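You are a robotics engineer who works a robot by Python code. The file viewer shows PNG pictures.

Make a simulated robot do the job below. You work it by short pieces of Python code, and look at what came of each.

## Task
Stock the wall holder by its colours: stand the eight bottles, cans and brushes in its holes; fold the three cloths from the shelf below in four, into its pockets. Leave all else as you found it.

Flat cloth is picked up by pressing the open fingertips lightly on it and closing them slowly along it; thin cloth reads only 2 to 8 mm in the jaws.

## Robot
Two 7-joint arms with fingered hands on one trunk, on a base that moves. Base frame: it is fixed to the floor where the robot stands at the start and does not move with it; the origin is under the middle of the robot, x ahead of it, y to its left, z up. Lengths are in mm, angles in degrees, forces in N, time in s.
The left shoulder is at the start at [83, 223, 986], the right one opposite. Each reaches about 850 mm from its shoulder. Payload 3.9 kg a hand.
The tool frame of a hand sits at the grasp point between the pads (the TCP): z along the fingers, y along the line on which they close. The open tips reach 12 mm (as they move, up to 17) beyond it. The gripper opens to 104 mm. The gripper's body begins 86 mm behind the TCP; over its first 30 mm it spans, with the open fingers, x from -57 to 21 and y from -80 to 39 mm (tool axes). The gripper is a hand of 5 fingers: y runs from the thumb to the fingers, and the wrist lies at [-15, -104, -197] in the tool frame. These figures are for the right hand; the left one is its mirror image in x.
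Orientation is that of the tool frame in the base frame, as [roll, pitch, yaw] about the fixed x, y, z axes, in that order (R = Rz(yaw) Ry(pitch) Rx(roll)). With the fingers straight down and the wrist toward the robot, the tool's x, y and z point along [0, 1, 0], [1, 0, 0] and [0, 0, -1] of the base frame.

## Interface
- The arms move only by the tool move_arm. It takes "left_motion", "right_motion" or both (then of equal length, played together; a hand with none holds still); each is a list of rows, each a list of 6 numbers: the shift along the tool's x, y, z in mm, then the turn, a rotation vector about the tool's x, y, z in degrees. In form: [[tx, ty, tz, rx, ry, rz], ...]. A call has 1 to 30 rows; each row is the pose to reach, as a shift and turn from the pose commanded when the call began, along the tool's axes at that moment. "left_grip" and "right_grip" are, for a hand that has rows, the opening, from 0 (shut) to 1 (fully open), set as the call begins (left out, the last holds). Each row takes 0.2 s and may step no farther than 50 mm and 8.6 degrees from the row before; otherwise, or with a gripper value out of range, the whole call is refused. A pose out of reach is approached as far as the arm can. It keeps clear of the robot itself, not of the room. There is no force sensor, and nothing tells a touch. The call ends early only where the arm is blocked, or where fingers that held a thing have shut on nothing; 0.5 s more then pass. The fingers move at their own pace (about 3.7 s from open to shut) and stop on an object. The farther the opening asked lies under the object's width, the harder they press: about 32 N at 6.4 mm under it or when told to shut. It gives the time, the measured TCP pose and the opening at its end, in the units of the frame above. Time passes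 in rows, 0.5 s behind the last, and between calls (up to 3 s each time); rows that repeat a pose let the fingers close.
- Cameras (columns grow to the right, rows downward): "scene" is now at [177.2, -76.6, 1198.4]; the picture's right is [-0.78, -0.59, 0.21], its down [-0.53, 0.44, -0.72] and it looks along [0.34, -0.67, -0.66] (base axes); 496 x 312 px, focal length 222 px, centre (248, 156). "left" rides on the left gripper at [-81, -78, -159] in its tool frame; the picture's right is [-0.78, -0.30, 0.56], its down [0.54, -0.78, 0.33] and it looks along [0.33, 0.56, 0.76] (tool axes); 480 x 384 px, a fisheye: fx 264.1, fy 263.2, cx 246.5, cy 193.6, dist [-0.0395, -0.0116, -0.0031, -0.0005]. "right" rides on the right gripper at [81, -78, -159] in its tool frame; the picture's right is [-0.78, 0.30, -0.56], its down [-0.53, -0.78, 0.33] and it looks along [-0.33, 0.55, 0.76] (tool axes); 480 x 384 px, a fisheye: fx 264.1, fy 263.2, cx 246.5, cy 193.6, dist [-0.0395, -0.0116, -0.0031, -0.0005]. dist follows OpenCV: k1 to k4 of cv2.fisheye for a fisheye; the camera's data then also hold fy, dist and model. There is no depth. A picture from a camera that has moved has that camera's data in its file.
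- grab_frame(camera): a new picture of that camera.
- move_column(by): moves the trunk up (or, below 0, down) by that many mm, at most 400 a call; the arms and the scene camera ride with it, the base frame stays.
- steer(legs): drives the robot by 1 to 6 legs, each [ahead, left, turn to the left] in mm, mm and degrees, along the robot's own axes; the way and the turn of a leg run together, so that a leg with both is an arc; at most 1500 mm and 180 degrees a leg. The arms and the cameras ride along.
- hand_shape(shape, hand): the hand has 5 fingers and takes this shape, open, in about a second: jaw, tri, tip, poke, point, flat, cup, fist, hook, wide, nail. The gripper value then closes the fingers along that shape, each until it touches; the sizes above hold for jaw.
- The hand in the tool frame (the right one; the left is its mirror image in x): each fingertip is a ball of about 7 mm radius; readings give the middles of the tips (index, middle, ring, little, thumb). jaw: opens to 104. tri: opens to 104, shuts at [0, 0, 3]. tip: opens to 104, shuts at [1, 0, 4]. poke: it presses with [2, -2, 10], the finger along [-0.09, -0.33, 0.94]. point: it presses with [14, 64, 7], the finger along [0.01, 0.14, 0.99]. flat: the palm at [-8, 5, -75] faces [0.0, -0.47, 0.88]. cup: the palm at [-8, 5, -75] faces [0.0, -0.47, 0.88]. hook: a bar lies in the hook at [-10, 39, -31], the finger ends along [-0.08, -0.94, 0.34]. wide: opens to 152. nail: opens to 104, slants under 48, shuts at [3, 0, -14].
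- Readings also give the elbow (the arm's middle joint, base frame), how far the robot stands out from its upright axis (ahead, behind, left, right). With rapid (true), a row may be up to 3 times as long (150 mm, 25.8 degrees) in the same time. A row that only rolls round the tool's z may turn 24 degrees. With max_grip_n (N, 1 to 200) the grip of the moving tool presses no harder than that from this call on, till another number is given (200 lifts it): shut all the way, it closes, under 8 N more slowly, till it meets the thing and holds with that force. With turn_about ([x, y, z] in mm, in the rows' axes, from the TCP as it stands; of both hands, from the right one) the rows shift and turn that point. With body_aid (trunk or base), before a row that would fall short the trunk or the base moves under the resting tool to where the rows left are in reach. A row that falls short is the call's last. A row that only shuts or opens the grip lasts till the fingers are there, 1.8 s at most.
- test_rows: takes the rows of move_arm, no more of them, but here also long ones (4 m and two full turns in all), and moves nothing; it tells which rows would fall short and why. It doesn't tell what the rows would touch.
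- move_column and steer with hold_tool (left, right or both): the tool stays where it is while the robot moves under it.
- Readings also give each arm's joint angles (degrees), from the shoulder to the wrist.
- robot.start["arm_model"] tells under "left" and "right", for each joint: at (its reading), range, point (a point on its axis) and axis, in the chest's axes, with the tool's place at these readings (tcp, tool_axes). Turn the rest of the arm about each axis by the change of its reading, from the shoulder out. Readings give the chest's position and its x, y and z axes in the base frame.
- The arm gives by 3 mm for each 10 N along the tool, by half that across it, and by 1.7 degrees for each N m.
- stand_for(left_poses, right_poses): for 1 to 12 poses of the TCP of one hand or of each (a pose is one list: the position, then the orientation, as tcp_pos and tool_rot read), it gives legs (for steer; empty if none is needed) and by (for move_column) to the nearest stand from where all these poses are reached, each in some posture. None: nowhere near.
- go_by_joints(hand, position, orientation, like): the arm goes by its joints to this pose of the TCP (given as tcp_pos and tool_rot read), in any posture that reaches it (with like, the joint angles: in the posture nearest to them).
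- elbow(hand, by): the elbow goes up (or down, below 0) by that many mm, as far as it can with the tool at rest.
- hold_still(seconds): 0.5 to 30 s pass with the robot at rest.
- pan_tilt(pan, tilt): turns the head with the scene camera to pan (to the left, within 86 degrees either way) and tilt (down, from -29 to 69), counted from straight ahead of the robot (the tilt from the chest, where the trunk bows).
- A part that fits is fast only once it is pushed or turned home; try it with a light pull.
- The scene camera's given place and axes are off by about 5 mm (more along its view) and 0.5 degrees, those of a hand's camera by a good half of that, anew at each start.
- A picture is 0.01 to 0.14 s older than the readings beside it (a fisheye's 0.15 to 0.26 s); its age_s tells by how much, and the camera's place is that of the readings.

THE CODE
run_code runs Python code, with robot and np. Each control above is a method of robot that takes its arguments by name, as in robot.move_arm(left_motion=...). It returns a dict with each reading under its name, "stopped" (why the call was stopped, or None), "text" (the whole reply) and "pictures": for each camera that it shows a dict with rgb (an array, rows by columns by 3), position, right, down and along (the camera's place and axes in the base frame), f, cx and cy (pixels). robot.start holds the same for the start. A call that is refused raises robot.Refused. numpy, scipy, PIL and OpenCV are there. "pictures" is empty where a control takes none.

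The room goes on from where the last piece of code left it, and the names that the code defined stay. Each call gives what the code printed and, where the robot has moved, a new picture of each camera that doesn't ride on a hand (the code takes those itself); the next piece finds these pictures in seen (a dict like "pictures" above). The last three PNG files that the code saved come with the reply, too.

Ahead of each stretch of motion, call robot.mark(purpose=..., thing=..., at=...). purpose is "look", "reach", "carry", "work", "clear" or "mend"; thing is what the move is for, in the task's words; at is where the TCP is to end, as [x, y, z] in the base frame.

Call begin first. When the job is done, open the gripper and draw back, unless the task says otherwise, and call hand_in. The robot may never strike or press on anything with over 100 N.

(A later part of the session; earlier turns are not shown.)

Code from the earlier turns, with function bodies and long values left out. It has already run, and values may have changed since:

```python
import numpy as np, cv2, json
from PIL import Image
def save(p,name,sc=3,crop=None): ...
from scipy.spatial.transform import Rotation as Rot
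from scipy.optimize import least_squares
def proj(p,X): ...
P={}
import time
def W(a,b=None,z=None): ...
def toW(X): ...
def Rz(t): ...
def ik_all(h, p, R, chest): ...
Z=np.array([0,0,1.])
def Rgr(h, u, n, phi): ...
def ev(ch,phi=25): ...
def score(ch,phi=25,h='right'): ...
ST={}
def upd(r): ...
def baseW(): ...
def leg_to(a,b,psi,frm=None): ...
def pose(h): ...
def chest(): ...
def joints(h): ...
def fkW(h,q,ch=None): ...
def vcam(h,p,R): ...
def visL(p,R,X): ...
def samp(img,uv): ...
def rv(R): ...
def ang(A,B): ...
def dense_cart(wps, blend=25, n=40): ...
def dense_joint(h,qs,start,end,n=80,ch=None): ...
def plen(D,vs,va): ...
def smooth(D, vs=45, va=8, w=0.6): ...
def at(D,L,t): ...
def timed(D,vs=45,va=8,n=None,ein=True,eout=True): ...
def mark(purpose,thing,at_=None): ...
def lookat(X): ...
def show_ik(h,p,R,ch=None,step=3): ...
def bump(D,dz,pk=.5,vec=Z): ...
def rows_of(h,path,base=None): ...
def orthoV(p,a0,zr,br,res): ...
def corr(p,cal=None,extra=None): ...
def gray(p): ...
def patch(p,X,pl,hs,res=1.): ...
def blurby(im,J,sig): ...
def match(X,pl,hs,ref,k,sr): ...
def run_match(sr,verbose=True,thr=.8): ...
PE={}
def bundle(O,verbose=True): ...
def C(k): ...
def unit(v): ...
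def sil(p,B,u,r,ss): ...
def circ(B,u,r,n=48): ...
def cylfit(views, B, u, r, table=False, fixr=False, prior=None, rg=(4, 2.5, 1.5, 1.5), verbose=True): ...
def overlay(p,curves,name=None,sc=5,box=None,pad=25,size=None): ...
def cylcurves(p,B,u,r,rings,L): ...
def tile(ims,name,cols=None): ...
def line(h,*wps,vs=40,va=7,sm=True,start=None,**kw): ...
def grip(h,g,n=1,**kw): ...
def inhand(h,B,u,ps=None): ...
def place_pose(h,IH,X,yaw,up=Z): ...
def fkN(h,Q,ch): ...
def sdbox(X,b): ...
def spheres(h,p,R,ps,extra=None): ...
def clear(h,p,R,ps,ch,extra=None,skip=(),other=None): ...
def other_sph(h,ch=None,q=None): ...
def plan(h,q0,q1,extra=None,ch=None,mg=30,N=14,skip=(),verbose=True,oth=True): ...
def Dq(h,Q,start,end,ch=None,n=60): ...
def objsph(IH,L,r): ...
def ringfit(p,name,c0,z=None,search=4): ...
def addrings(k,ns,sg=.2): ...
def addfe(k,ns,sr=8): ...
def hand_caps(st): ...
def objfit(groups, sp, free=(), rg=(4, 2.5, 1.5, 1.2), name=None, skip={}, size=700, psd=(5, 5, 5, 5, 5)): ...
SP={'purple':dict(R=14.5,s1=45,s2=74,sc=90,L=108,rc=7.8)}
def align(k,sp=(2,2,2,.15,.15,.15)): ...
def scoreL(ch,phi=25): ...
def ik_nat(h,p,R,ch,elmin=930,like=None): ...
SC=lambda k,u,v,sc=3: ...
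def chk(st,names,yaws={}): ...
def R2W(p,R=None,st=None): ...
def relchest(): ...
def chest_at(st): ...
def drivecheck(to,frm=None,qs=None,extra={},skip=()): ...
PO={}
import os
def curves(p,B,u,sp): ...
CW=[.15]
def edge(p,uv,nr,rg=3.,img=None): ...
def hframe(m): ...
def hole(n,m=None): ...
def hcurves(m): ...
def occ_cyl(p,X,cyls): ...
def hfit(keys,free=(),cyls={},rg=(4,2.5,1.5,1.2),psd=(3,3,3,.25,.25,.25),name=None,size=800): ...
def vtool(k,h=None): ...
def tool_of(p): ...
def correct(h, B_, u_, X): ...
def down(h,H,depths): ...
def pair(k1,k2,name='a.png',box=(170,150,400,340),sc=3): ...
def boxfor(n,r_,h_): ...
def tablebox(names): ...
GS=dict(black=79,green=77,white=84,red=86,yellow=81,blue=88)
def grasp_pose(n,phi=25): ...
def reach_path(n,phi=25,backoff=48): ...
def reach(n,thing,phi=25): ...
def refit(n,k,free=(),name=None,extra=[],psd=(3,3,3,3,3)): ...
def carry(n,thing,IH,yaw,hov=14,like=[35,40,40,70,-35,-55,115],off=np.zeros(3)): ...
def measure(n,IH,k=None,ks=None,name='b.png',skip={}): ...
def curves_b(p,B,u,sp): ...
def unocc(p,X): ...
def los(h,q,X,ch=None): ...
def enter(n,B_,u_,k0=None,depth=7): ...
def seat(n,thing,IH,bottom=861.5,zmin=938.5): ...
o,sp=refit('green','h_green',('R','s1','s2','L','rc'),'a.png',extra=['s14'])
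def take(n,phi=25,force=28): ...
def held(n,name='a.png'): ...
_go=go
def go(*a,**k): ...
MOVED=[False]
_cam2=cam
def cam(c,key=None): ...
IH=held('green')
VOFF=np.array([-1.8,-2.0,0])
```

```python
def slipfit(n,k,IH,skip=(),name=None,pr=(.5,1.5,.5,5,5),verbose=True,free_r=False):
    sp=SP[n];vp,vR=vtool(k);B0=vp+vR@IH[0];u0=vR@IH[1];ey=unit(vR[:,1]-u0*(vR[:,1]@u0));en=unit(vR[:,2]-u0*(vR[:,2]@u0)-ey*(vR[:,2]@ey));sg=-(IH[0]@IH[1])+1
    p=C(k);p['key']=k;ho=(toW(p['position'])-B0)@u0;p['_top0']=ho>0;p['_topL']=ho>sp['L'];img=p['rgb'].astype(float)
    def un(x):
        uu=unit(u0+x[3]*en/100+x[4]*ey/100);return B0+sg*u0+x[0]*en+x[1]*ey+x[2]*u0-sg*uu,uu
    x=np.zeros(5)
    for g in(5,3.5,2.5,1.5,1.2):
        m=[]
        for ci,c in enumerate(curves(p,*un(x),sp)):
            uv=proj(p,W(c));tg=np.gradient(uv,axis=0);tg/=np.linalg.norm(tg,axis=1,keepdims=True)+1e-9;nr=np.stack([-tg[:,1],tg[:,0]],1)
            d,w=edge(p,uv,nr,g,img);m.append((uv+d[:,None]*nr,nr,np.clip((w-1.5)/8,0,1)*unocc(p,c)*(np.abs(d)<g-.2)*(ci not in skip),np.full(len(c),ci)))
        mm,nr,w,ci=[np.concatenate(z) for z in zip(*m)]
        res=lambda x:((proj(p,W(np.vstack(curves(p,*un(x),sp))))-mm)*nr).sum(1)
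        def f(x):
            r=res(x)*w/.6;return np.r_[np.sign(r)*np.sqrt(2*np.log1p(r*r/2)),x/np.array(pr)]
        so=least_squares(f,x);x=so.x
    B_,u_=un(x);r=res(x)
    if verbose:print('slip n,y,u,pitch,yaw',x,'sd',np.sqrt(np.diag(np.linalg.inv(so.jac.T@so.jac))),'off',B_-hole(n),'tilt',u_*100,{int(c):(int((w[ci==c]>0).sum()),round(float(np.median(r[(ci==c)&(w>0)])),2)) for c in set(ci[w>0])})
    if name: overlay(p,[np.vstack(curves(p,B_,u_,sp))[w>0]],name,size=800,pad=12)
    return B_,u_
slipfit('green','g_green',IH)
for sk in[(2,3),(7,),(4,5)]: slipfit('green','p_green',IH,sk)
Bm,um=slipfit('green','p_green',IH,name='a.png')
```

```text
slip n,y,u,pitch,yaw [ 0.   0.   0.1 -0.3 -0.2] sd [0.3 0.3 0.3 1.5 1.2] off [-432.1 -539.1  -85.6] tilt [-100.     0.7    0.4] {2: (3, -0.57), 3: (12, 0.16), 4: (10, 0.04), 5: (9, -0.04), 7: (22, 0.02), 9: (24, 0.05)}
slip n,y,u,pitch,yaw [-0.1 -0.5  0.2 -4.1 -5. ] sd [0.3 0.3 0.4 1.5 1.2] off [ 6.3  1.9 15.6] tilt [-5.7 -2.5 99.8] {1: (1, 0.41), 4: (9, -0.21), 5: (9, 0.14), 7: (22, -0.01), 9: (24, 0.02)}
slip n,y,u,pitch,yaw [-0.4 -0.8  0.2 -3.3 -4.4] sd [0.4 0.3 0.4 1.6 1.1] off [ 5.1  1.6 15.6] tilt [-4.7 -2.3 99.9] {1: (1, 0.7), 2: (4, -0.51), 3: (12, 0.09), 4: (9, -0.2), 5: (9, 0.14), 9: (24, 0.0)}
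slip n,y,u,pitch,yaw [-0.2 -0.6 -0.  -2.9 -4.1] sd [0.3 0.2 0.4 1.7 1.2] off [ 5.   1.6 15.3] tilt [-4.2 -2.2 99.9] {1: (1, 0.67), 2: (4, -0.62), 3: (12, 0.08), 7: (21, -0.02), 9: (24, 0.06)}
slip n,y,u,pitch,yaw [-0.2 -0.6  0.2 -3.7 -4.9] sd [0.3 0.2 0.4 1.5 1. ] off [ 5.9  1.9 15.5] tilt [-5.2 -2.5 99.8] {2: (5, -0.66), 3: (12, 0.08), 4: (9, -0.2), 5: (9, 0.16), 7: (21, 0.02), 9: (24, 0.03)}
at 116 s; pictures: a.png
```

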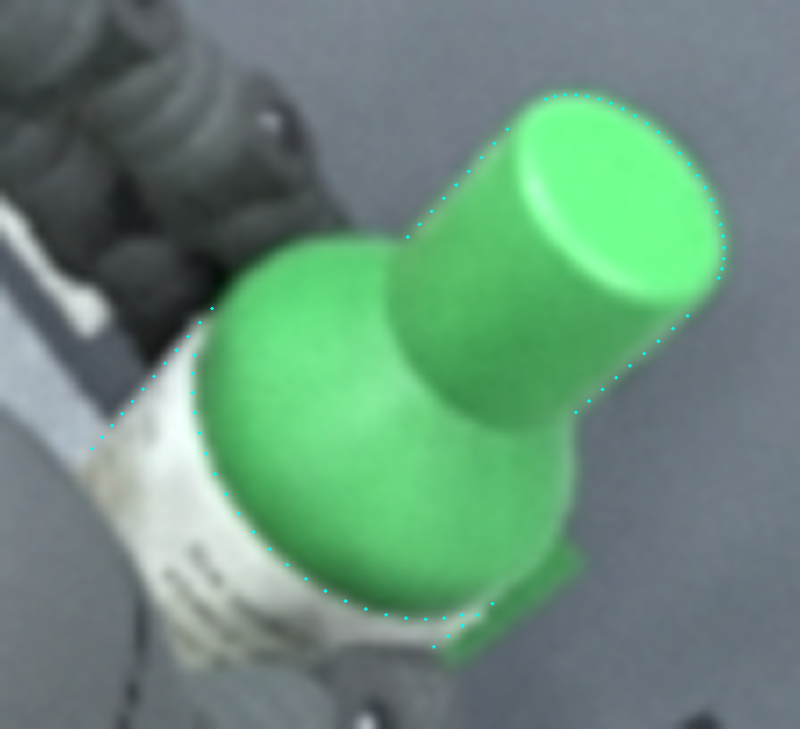

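```python
IH=inhand('left',Bm,um,vtool('p_green'))
enter('green',Bm,um,depth=6)
PE['e_green']=PE['p_green'].copy();hfit(['e_green'],cyls={'e_green':[(hole('green'),Z,20,128)]});slipfit('green','e_green',IH)
```

```text
move [ -1.9   0.  -12.4] turn 3.3
left at [1104.6 -311.7  978.5] err [-0.7 -0.1  3.8] 0.6 w 27.3 q [ 33.5  42.5  20.8  73.9 -22.2 -68.3 120.5] t 117.4
[[-8.0, 21.6, 3.9], [10.3, 20.6, 3.5], [-3.0, -27.3, 3.0]]
e_green shift [ 1.   0.7 -0.6] rot [  5. -10.  -7.] n 295
slip n,y,u,pitch,yaw [ 0.5  0.1  1.3  0.4 13.4] sd [0.3 0.3 0.3 1.4 1.3] off [ -4.7 -10.1   0.5] tilt [ 4.9 12.3 99.1] {1: (1, -0.93), 2: (5, -0.49), 3: (11, 0.25), 4: (10, -0.23), 5: (9, 0.19), 6: (1, 0.79), 7: (22, 0.03), 9: (24, -0.08)}
at 117 s; pictures: scene, a.png
```

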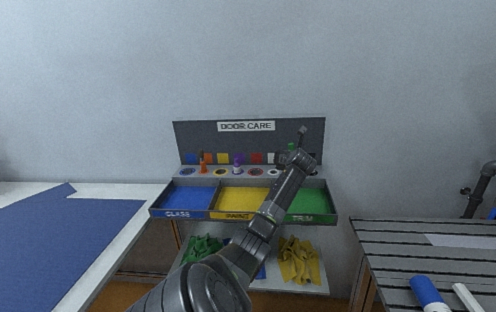

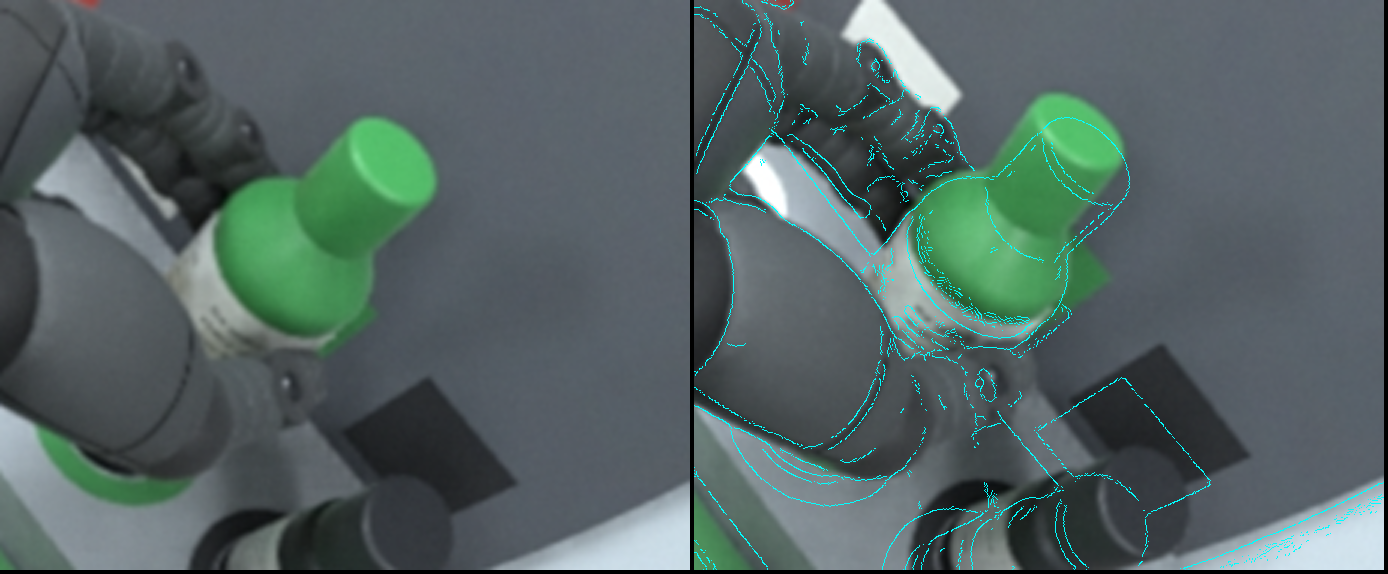

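```python
mark('mend','green bottle')
tp,tR=pose('left');ax=hole('green');Rr=lambda d:Rz(np.radians(d))
pl=[(tp+[0,0,5],tR)]+[(ax+Rr(-d)@(tp-ax)+[0,0,z],Rr(-d)@tR) for d,z in((2,11),(7,14),(14,14),(21,14),(26,14),(28,14))]
go(pl);print(np.array(ST['left_fingertips'])[[0,1,4]].tolist(),toW(ST['left_elbow']))
cam('left','p2_green');cam('scene','ps2_green')
mv,mf=measure('green',IH,'p2_green','ps2_green');pair('p_green','p2_green','c.png')
Bm,um=slipfit('green','p2_green',IH)
```

```text
left at [1107.4 -311.7  987.4] err [ 1.1 -2.1 -5.8] 0.3 w 27.3 q [ 18.8  52.7  30.9  75.1  18.3 -51.1  93.1] t 119.8
[[-8.9, 21.3, 4.3], [7.9, 21.5, 3.7], [1.4, -25.8, 3.3]] [ 667.1 -102.   951. ]
p2_green shift [0.7 1.8 0.8] rot [-9. -8. -9.] n 202
as gripped: off [-0.9 -0.5  8.6] tilt [ -0.3   0.8 100. ]
B [1109.3 -314.1  913. ] u [-3.7  1.1 99.9] sd [0.2 0.1 0.3 1.2 0.4]
{'R': 19.9, 's1': 52.5, 's2': 87.2, 'sc': 104.0, 'L': 127.5, 'rc': 11.0}
fit: off [ 1.7 -0.2  8.3] tilt [-3.7  1.1 99.9]
ps2_green shift [ 0.  -1.1 -1.3] rot [ 6.  5. -8.] n 270
slip n,y,u,pitch,yaw [-0.3  0.5 -0.1 -3.5 -3.4] sd [0.2 0.2 0.4 1.3 0.9] off [ 3.  -0.5  8.6] tilt [-5.1  1.5 99.9] {1: (2, 0.22), 2: (1, -0.69), 3: (12, -0.05), 4: (9, -0.09), 5: (9, -0.02), 6: (1, 0.88), 7: (23, -0.0), 9: (24, -0.0)}
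at 120 s; pictures: scene, b.png, c.png
```

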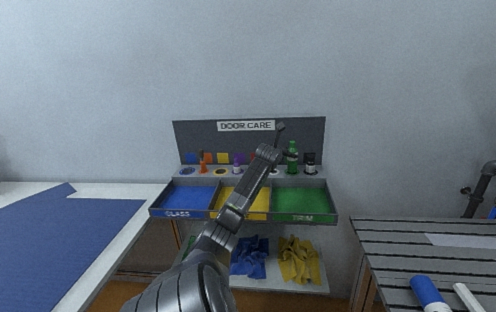

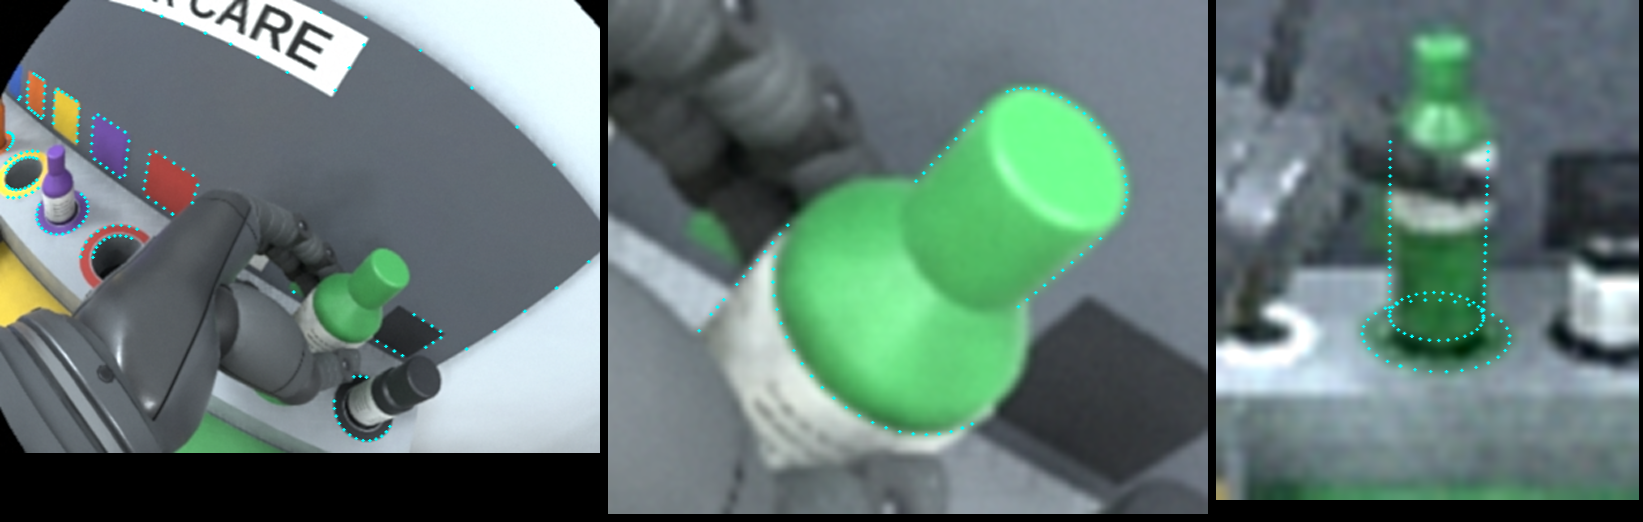

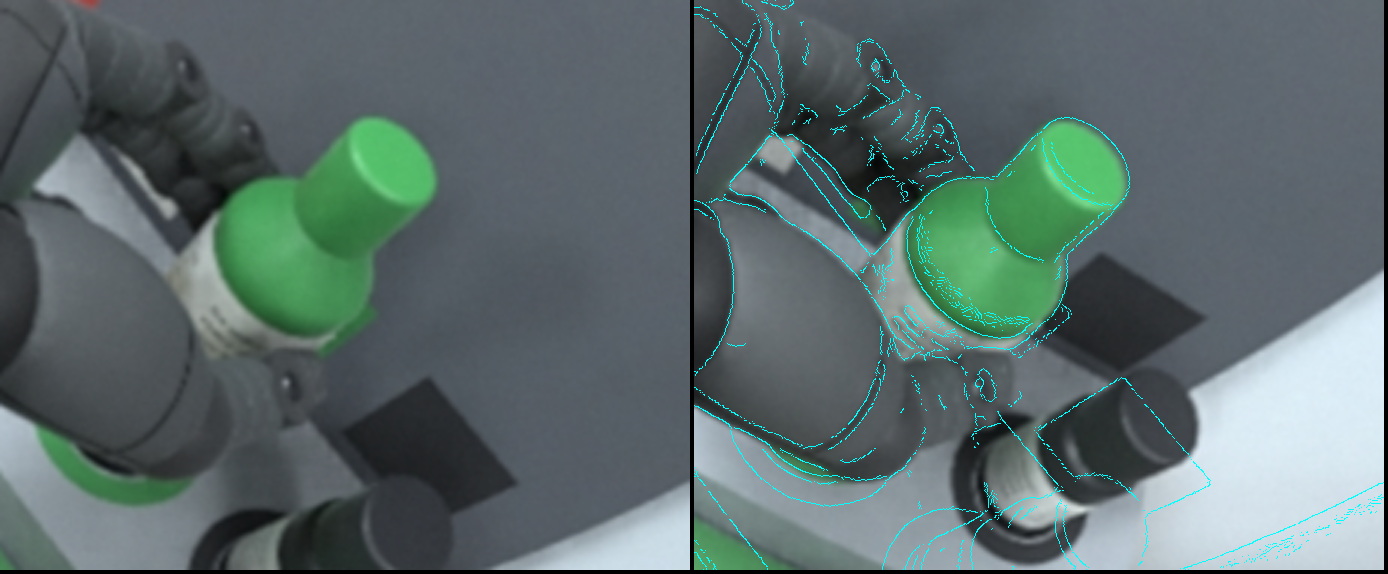

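```python
CW[0]=1.0
o,_=objfit([(['p2_green','ps2_green'],Bm,um,False)],SP['green'],psd=(1,1,.5,2,2),name='b.png');print(o[0][0]-hole('green'))
CW[0]=.6
gp=Bm+um*77;Bt=o[0][0].copy();Bt[0]=hole('green')[0]+.5;ut=unit(o[0][0]+o[0][1]*100-Bt);print(Bt-hole('green'),ut*100)
IH=inhand('left',Bt,ut,vtool('p2_green'))
mark('carry','green bottle',hole('green')+[0,0,35])
enter('green',Bt,ut,k0='p2_green',depth=4)
PE['e_green']=PE['p2_green'].copy();hfit(['e_green'],cyls={'e_green':[(hole('green'),Z,20,128)]});slipfit('green','e_green',inhand('left',Bm,um,vtool('p2_green')))
```

```text
B [1110.  -314.4  913. ] u [-4.4  1.5 99.9] sd [0.2 0.1 0.2 0.7 0.3]
{'R': 19.9, 's1': 52.5, 's2': 87.2, 'sc': 104.0, 'L': 127.5, 'rc': 11.0}
[ 2.4 -0.6  8.3]
[ 0.5 -0.6  8.3] [ -2.4   1.5 100. ]
move [ 1.3 -0.5 -5.3] turn 1.6
left at [1108.4 -311.5  978.4] err [-0.5 -0.   2.6] 0.2 w 27.6 q [ 19.4  52.8  30.   73.7  18.6 -51.6  92.5] t 121.3
[[-8.9, 21.3, 4.3], [7.6, 20.7, 3.9], [-2.7, -25.8, 3.2]]
e_green shift [0.9 0.2 0.5] rot [-13. -18.  -8.] n 198
slip n,y,u,pitch,yaw [ 0.7 -0.2  1.1  3.6 11.9] sd [0.3 0.3 0.3 1.5 1.2] off [-6.5 -4.3  0.4] tilt [ 8.9  4.3 99.5] {2: (3, -0.62), 3: (12, 0.01), 4: (10, -0.13), 5: (10, 0.12), 7: (22, 0.0), 9: (24, -0.02)}
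at 121 s; pictures: scene, b.png, a.png
```

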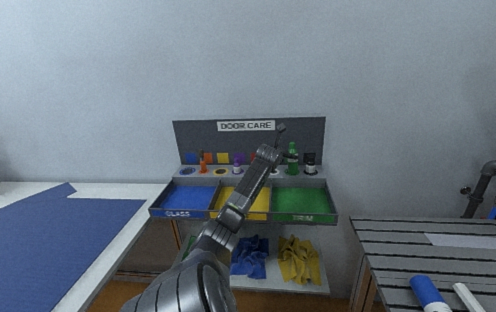

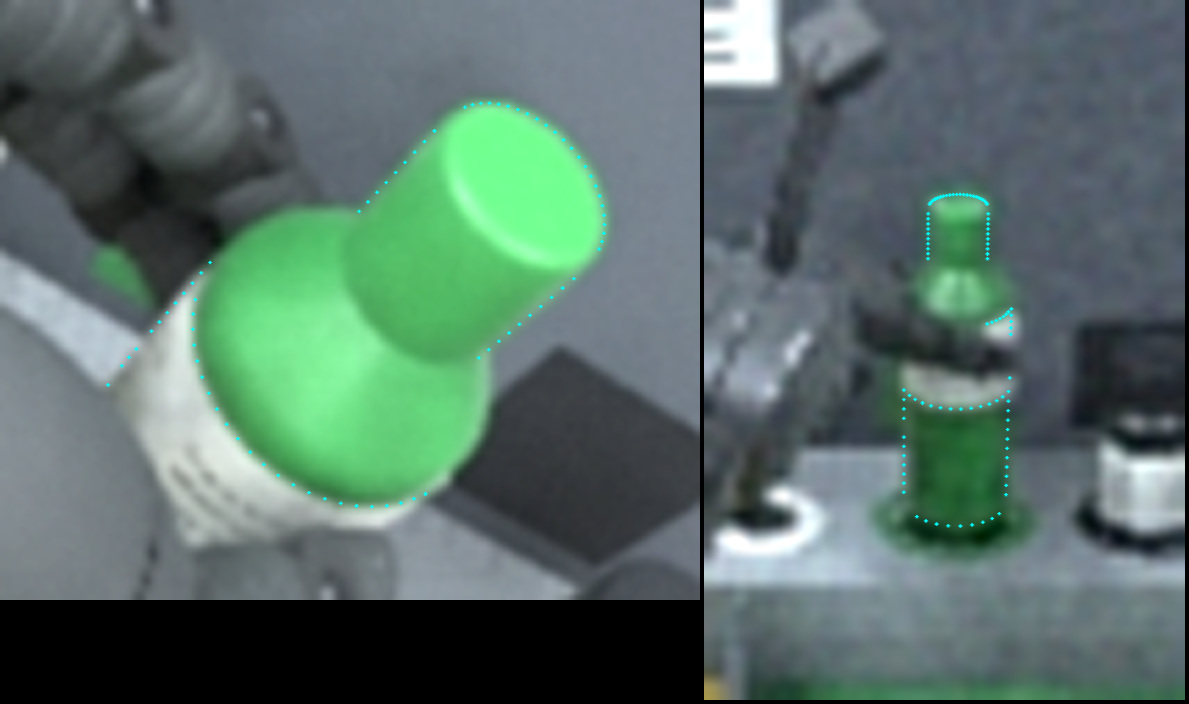

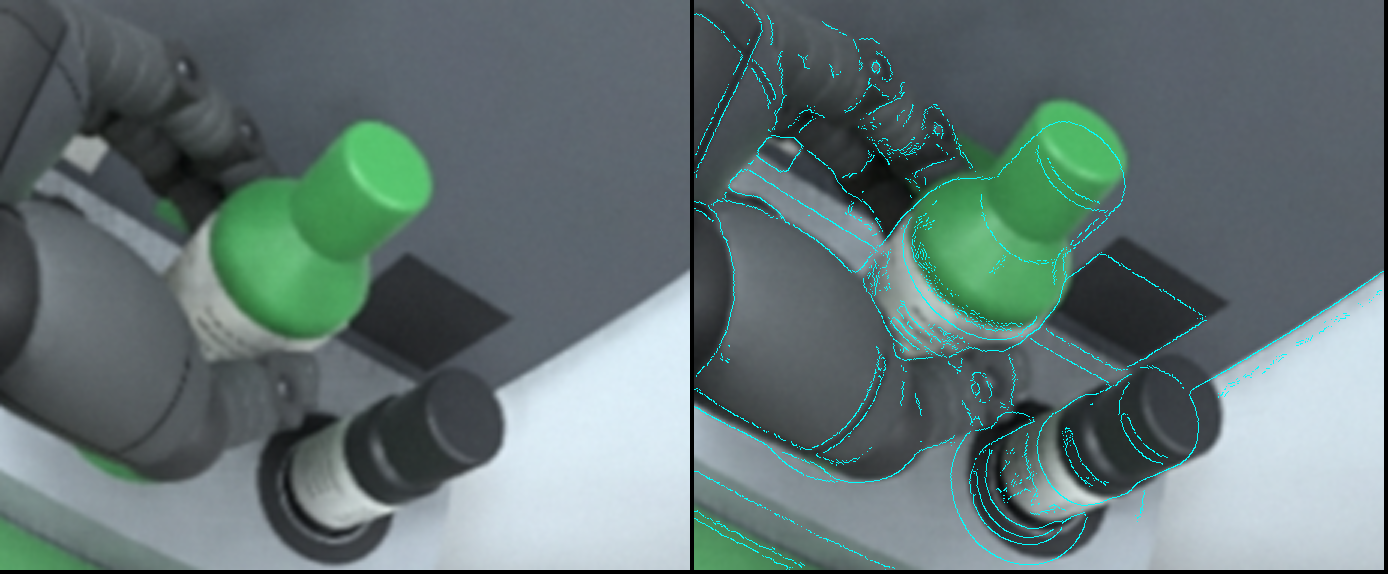

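```python
cam('scene','es');cam('left','e2');PE['e2']=PE['e_green'].copy();PE['es']=PE['ps2_green'].copy()
acc=[cam('scene','tmp')['rgb'].astype(float) for _ in range(5)];P['es']['rgb']=np.mean(acc+[P['es']['rgb']],0).round().astype(np.uint8)
hfit(['e2'],cyls={'e2':[(hole('green'),Z,20,128)]})
Be,ue=slipfit('green','e2',inhand('left',Bm,um,vtool('p2_green')))
CW[0]=1;o,_=objfit([(['e2','es'],Be,ue,False)],SP['green'],psd=(1,1,.5,3,3),name='b.png');print(o[0][0]-hole('green'));CW[0]=.6
tile([cv2.resize(np.clip(P[k]['rgb'][135:182,275:320]*1.7,0,255).astype(np.uint8),None,fx=16,fy=16,interpolation=cv2.INTER_CUBIC) for k in('ps2_green','es')],'a.png')
save(P['e2'],'c.png',5,(130,200,380,384))
```

```text
e2 shift [1.  0.3 0.6] rot [-14. -18.  -8.] n 198
slip n,y,u,pitch,yaw [ 0.7 -0.2  1.1  3.5 11.8] sd [0.3 0.3 0.3 1.5 1.2] off [-6.5 -4.3  0.5] tilt [ 8.9  4.4 99.5] {2: (3, -0.64), 3: (12, -0.01), 4: (10, -0.18), 5: (10, 0.12), 7: (22, 0.01), 9: (24, -0.04)}
B [1103.3 -318.9  905.6] u [ 6.3  5.3 99.7] sd [0.3 0.1 0.2 1.  0.3]
{'R': 19.9, 's1': 52.5, 's2': 87.2, 'sc': 104.0, 'L': 127.5, 'rc': 11.0}
[-4.2 -5.1  0.9]
at 121 s; pictures: b.png, a.png, c.png
```

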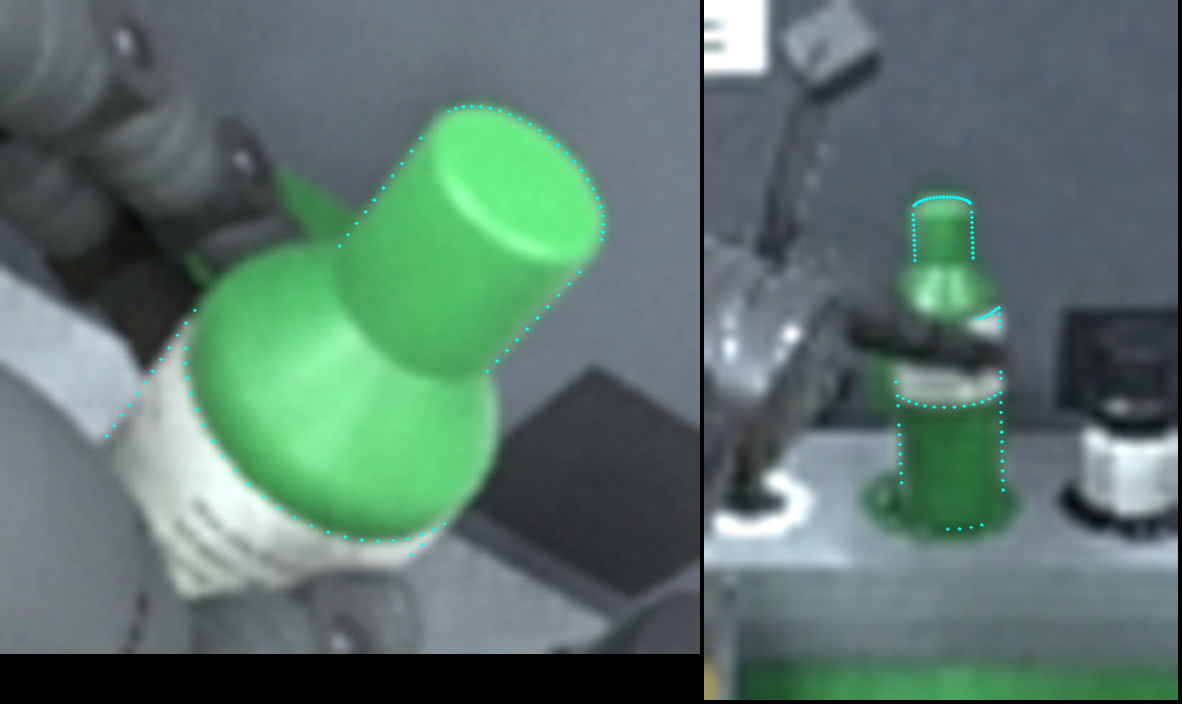

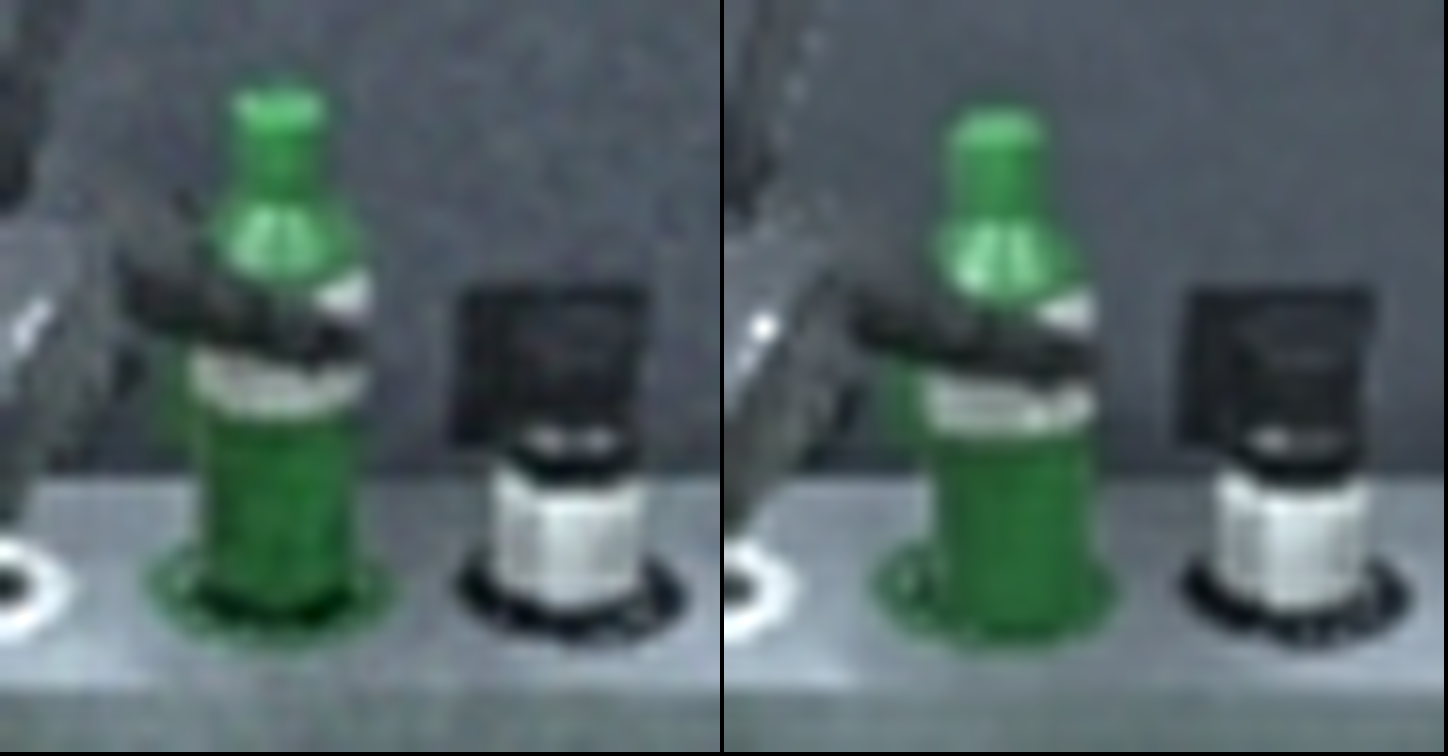

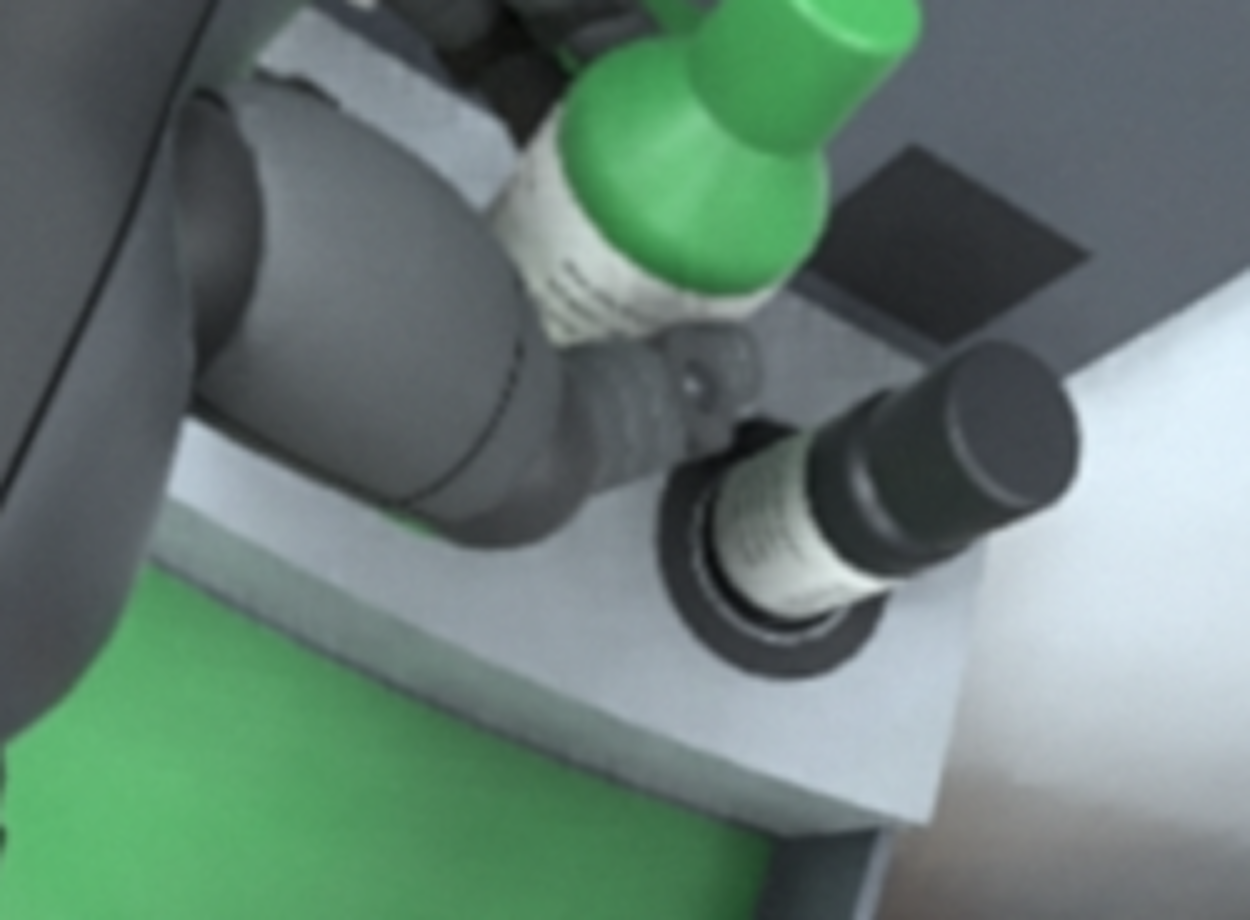

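```python
mark('mend','green bottle')
tp,tR=pose('left');d=np.array([.72,.69,0])
go([(tp+d*x,tR) for x in(1.5,3.5,5.5,7.5)]);print(np.array(ST['left_fingertips'])[[0,1,4]].tolist())
cam('scene','es');cam('left','e3');PE['e3']=PE['e_green'].copy()
hfit(['e3'],cyls={'e3':[(hole('green'),Z,20,128)]})
Be,ue=slipfit('green','e3',inhand('left',Be,ue,vtool('e2')),pr=(.5,1.5,1.5,8,10))
tile([cv2.resize(np.clip(P[k]['rgb'][135:182,275:320]*1.7,0,255).astype(np.uint8),None,fx=16,fy=16,interpolation=cv2.INTER_CUBIC) for k in('ps2_green','es')],'b.png');pair('p2_green','e3')
```

```text
left at [1112.6 -307.7  976.9] err [-1.3 -2.3 -2. ] 0.5 w 27.6 q [ 19.7  53.3  30.1  72.3  19.6 -51.   91.6] t 122.5
[[-7.2, 20.4, 4.0], [8.1, 19.7, 3.5], [-2.7, -25.8, 3.2]]
e3 shift [1.1 0.8 0.2] rot [-20.  -9. -11.] n 191
slip n,y,u,pitch,yaw [ 0.3 -0.2  0.7  2.1  2.2] sd [0.3 0.3 0.3 1.6 1.3] off [-4.7 -0.8 -0.2] tilt [12.5  4.3 99.1] {2: (4, -0.74), 3: (12, 0.18), 4: (9, -0.07), 5: (10, 0.09), 7: (22, 0.08), 9: (24, 0.02)}
at 123 s; pictures: scene, b.png, a.png
```

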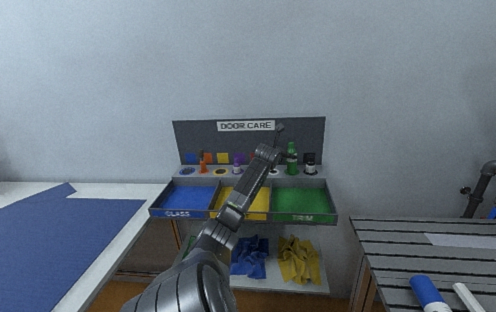

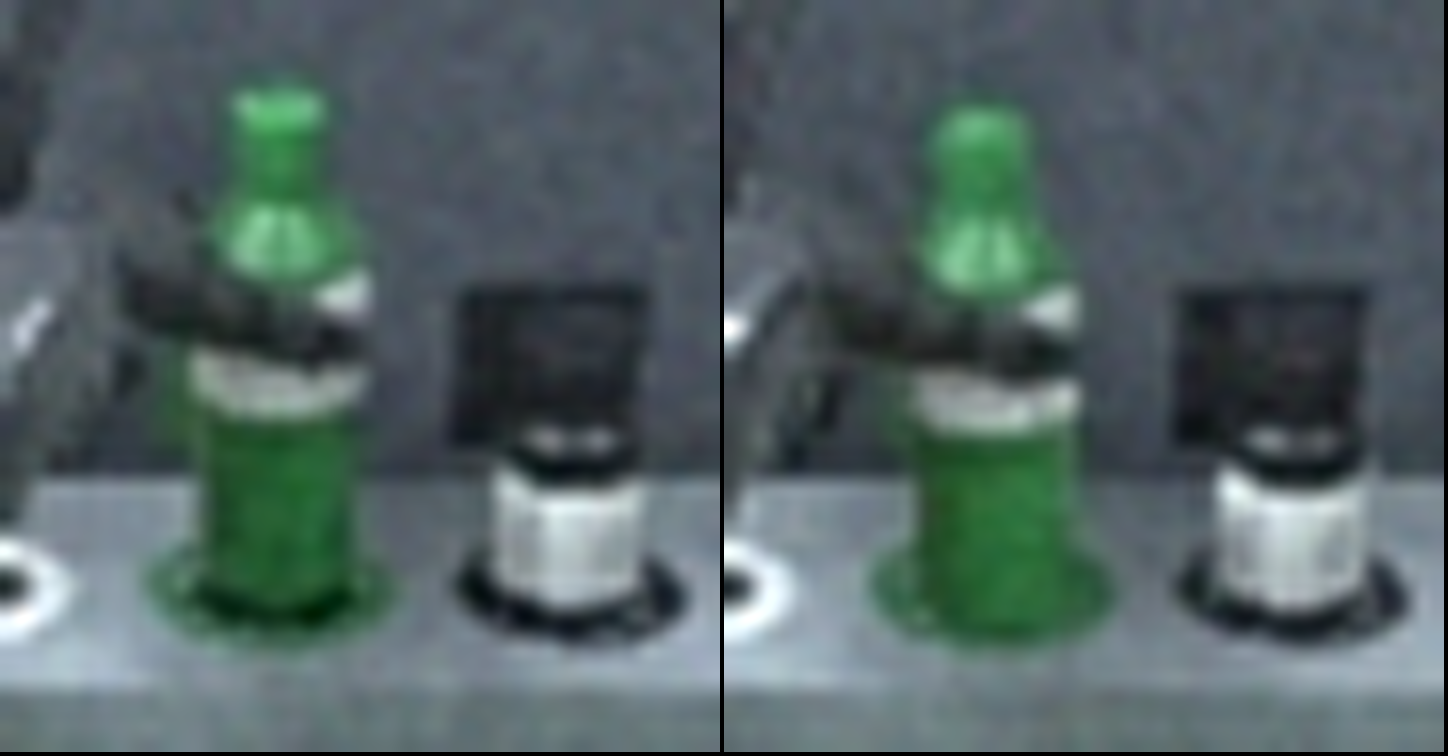

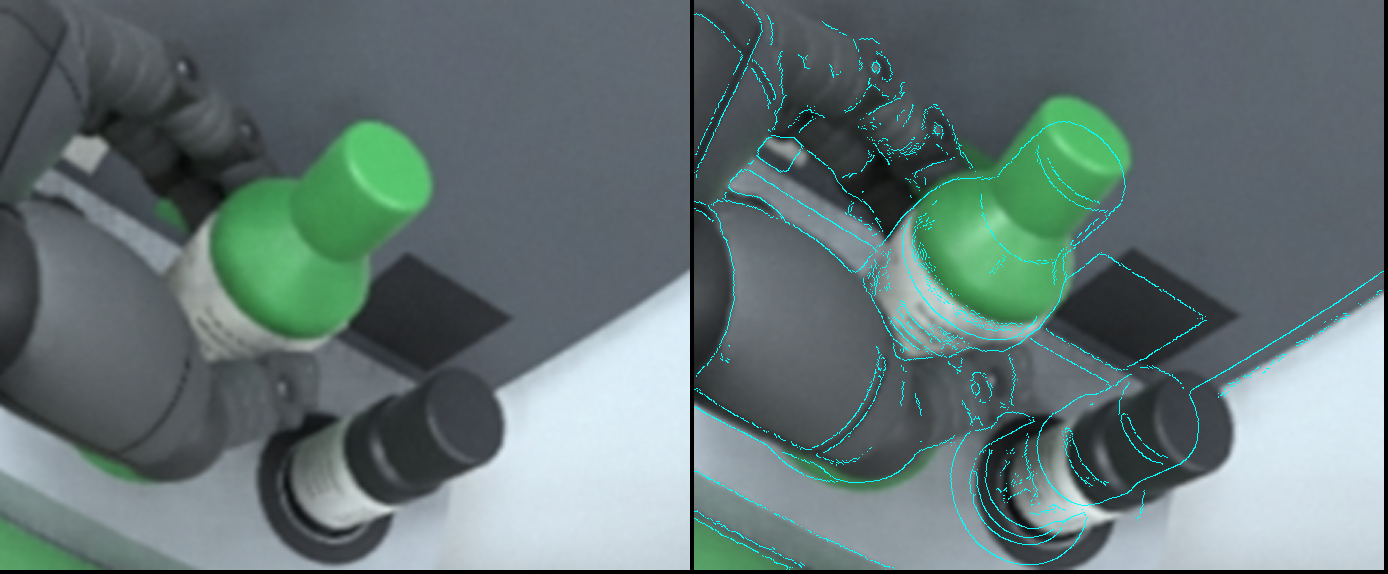

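```python
tp,tR=pose('left')
go([(tp+np.array([1.5,.8,1.0])*f,Rot.from_rotvec([0,-3*f,0],degrees=True).as_matrix()@tR) for f in(.33,.67,1)]);print(np.array(ST['left_fingertips'])[[0,1,4]].tolist())
IHe=inhand('left',Be,ue,vtool('e3'))
cam('scene','es');cam('left','e4');PE['e4']=PE['e_green'].copy()
hfit(['e4'],cyls={'e4':[(hole('green'),Z,20,128)]})
Be,ue=slipfit('green','e4',IHe,pr=(.5,1.5,1.5,8,10))
tile([cv2.resize(np.clip(P[k]['rgb'][135:182,275:320]*1.7,0,255).astype(np.uint8),None,fx=16,fy=16,interpolation=cv2.INTER_CUBIC) for k in('ps2_green','es')],'b.png');pair('p2_green','e4')
```

```text
left at [1114.2 -308.   975.2] err [-0.1 -1.8 -3.4] 0.6 w 27.6 q [ 18.7  52.1  30.9  72.6  17.8 -47.7  91.9] t 123.4
[[-7.2, 20.4, 4.0], [8.4, 21.1, 4.0], [0.7, -26.5, 2.2]]
e4 shift [2.5 0.8 1.2] rot [-62. -52. -18.] n 185
slip n,y,u,pitch,yaw [-0.4  0.3 -1.4 -4.1 -5.7] sd [0.3 0.2 0.5 1.8 1.4] off [ 4.6  0.  -4.2] tilt [ 2.   4.1 99.9] {1: (1, 1.01), 2: (5, -0.43), 3: (12, 0.32), 4: (10, -0.01), 5: (10, -0.04), 7: (21, -0.01), 9: (24, 0.01)}
at 123 s; pictures: scene, b.png, a.png
```

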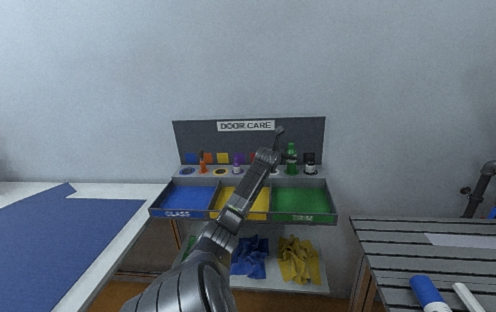

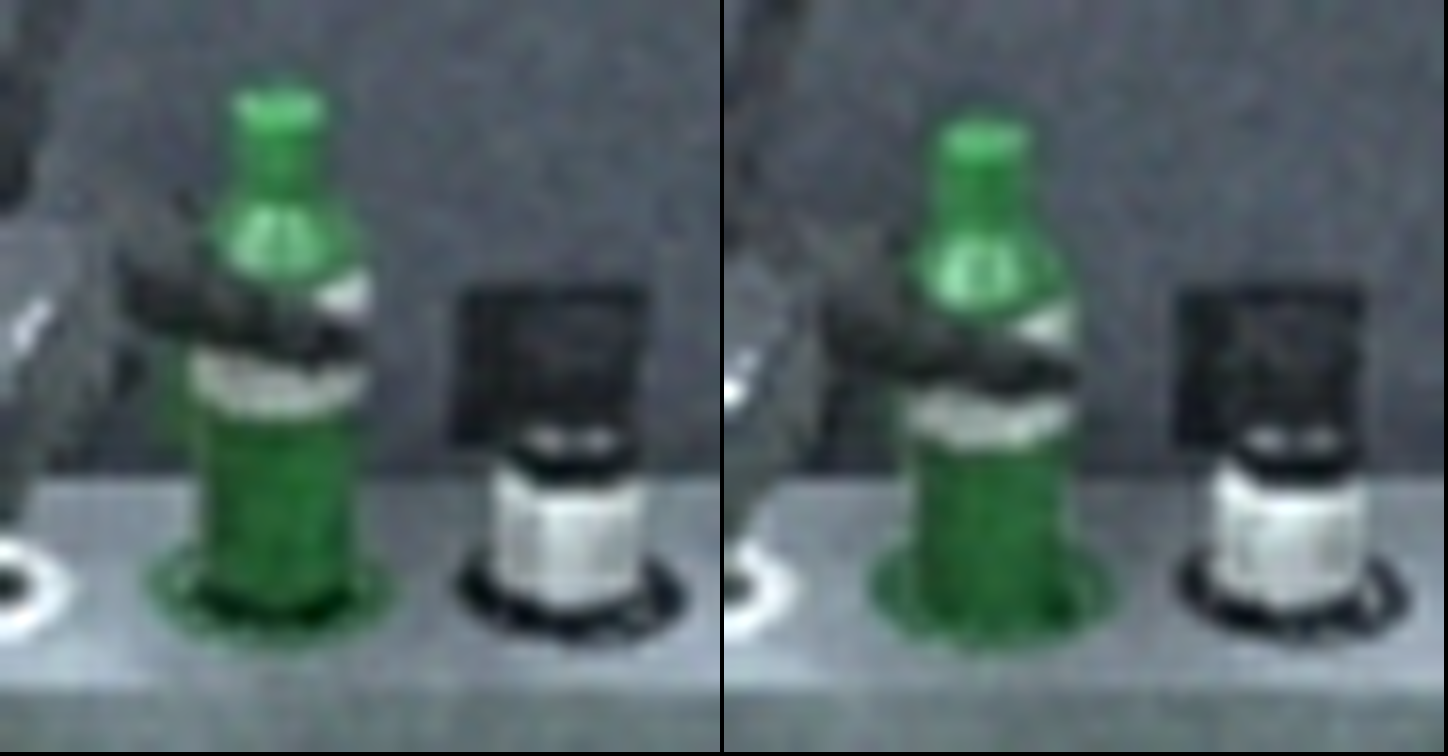

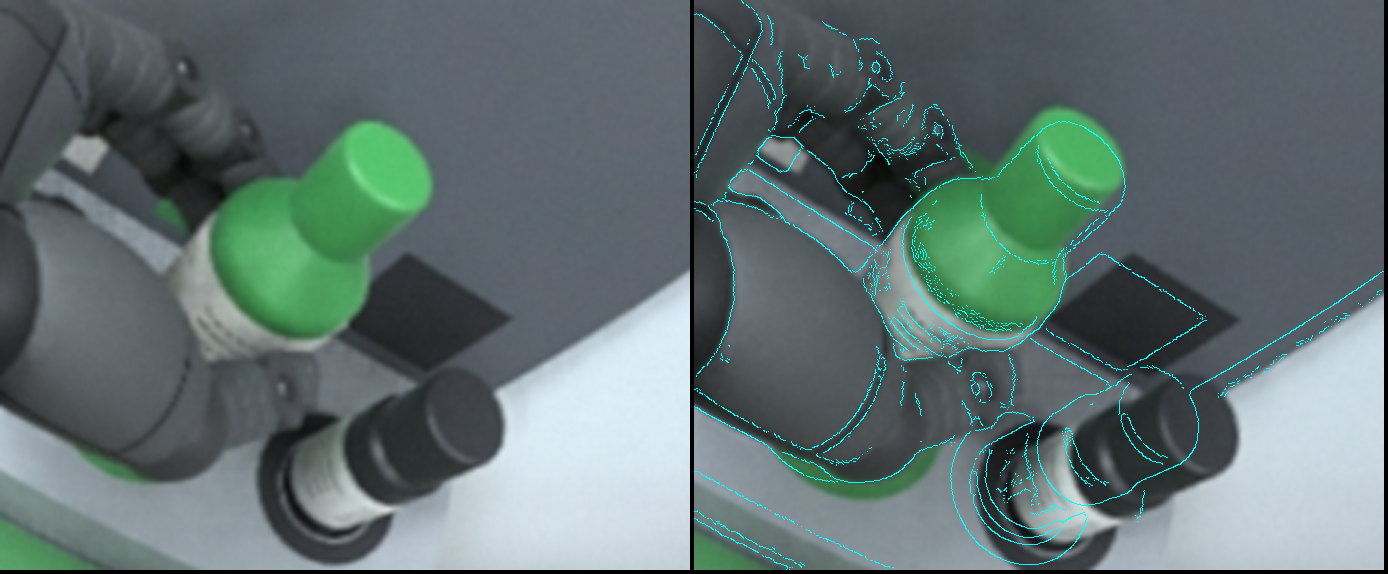

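```python
cam('left','e5');PE['e5']=PE['e_green'].copy();hfit(['e5'],cyls={'e5':[(hole('green'),Z,20,128)]})
Be,ue=slipfit('green','e5',inhand('left',Be,ue,vtool('e4')),pr=(.5,1.5,1.5,8,10))
gp=Be+ue*77-hole('green');print('grip point',gp);IHe=inhand('left',Be,ue,vtool('e5'))
tp,tR=pose('left');sh=np.array([-(gp[0]-.8),-(gp[1]-.3),0])
mark('carry','green bottle',hole('green')+[0,0,35])
R1=Rot.from_rotvec([0,1.5,0],degrees=True).as_matrix()@tR
go([(tp+sh*.3+[0,0,-2],tR),(tp+sh*.7+[0,0,-6],tR),(tp+sh+[0,0,-11],R1),(tp+sh+[0,0,-17],R1),(tp+sh+[0,0,-22],R1)]);print(np.array(ST['left_fingertips'])[[0,1,4]].tolist())
cam('left','e6');PE['e6']=PE['e_green'].copy();hfit(['e6'],cyls={'e6':[(hole('green'),Z,20,128)]})
Be,ue=slipfit('green','e6',IHe,pr=(.5,1.5,1.5,8,10));pair('p2_green','e6')
```

```text
e5 shift [2.5 0.9 1.3] rot [-63. -51. -18.] n 185
slip n,y,u,pitch,yaw [-0.1 -0.1 -0.1  0.7  0.5] sd [0.3 0.2 0.4 1.8 1.4] off [ 3.8  0.2 -4.3] tilt [ 2.8  3.9 99.9] {2: (5, -0.4), 3: (12, 0.19), 4: (10, -0.01), 5: (10, 0.04), 6: (1, 0.72), 7: (21, 0.03), 9: (24, 0.01)}
grip point [ 6.   3.2 72.6]
left at [1109.9 -308.7  954.6] err [0.7 1.5 0.7] 0.4 w 27.3 q [ 17.5  50.4  31.4  72.7  17.1 -47.2  92. ] t 125.6
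[[-9.3, 21.2, 4.2], [8.1, 22.3, 3.4], [1.0, -26.1, 2.4]]
e6 shift [ 1.3  0.1 -0.4] rot [-20. -18. -11.] n 193
slip n,y,u,pitch,yaw [-0.3 -0.1 -0.4 -1.  -6.3] sd [0.3 0.2 0.5 1.9 1.3] off [  3.1   1.2 -26.2] tilt [ -2.    0.7 100. ] {2: (3, -0.71), 3: (10, 0.13), 4: (9, 0.01), 5: (10, -0.01), 7: (21, 0.02), 9: (24, 0.0)}
at 126 s; pictures: scene, a.png
```

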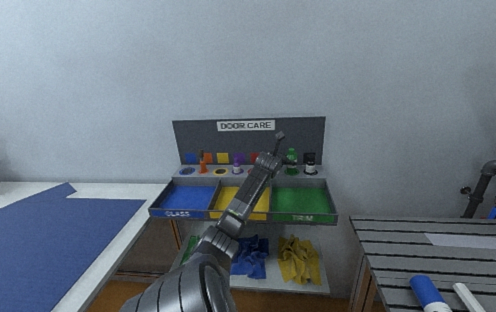

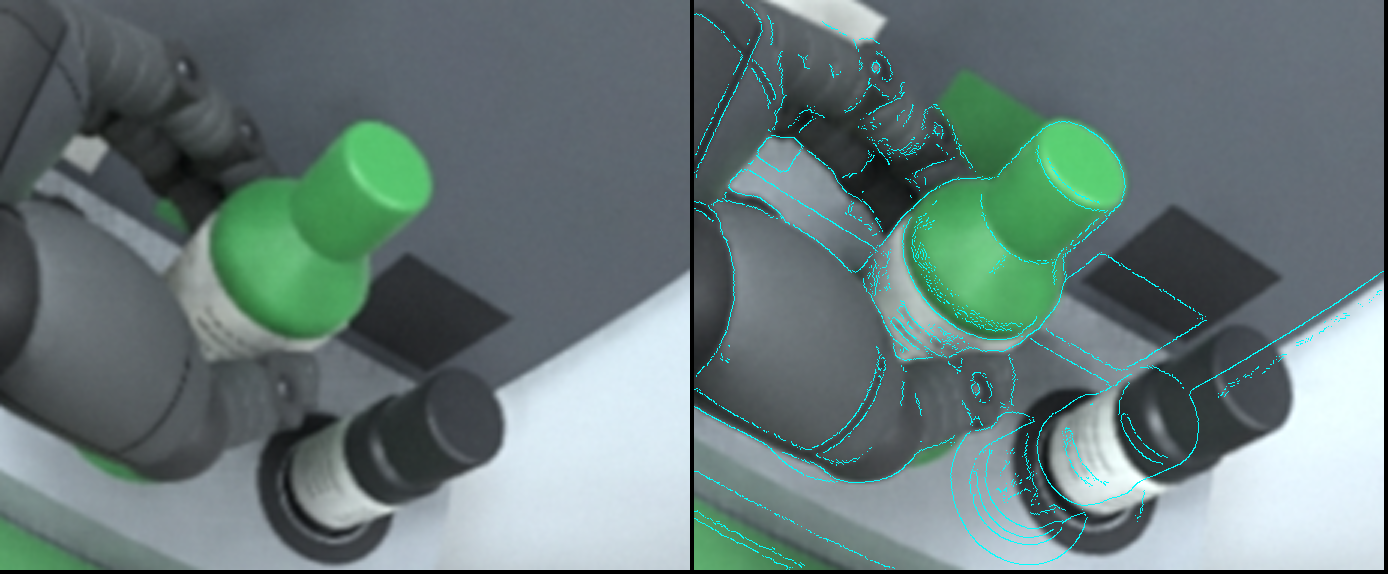

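```python
IH=inhand('left',Be,ue,vtool('e6'))
seat('green','green bottle',IH);pair('d_green','o_green','b.png')
CW[0]=.6
SP['white'].update(Rl18=12.5,Rs14=13,Rr5=13,Rl14=13)
o,sp=objfit([(['l18','s14','r5','l14'],*PO['white'],True)],SP['white'],free=('Rl18','Rs14','Rr5','Rl14','s2','L','rc','rb'),size=400,name='c.png',rg=(3,2.5,2,1.5));PO['white']=o[0];SP['white']=sp
GS['white']=82
reach('white','white brush',phi=22)
SP['white']['Rh_white']=13
o,sp=refit('white','h_white',('Rh_white','s2','L','rc','rb'),'a.png',psd=(3,3,1,2,2))
```

```text
tcp z 938.5 bottom 862.9105016488592
left at [1110.  -308.9  937.4] err [-0.1 -0.9 -1.1] 0.2 w 27.3 q [ 17.   49.   31.5  71.6  16.1 -45.   91.9] t 126.7
left w 56.4 [[-8.4, 34.4, 4.3], [8.3, 34.8, 3.4], [-0.3, -37.2, 3.1]] t 128.5
B [ 702.3 -696.5  813.1] u [-100.    -0.2    0.7] sd [0.1 0.3 0.2 0.2 0.3]
{'brush': 1.0, 'R': 12.3, 's2': 103.9, 'L': 123.7, 'rc': 5.6, 'rb': 10.2, 'Rl18': 13.1, 'Rs14': 12.8, 'Rr5': 12.6, 'Rl14': 13.1}
22 every row is in reach
left at [ 618.5 -697.6  870.8] err [-0.4 -0.9  1.1] 0.4 w 47.3 q [ 60.   30.9 -52.5  93.1  30.3 -77.9  12.6] t 134.1
B [ 702.5 -696.4  811.7] u [-100.     0.8   -0. ] sd [0.2 0.5 1.  0.2 0.3]
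{'brush': 1.0, 'R': 12.3, 's2': 101.1, 'L': 120.9, 'rc': 5.4, 'rb': 12.0, 'Rl18': 13.1, 'Rs14': 12.8, 'Rr5': 12.6, 'Rl14': 13.1, 'Rh_white': 13.1}
at 134 s; pictures: scene, b.png, c.png, a.png
```

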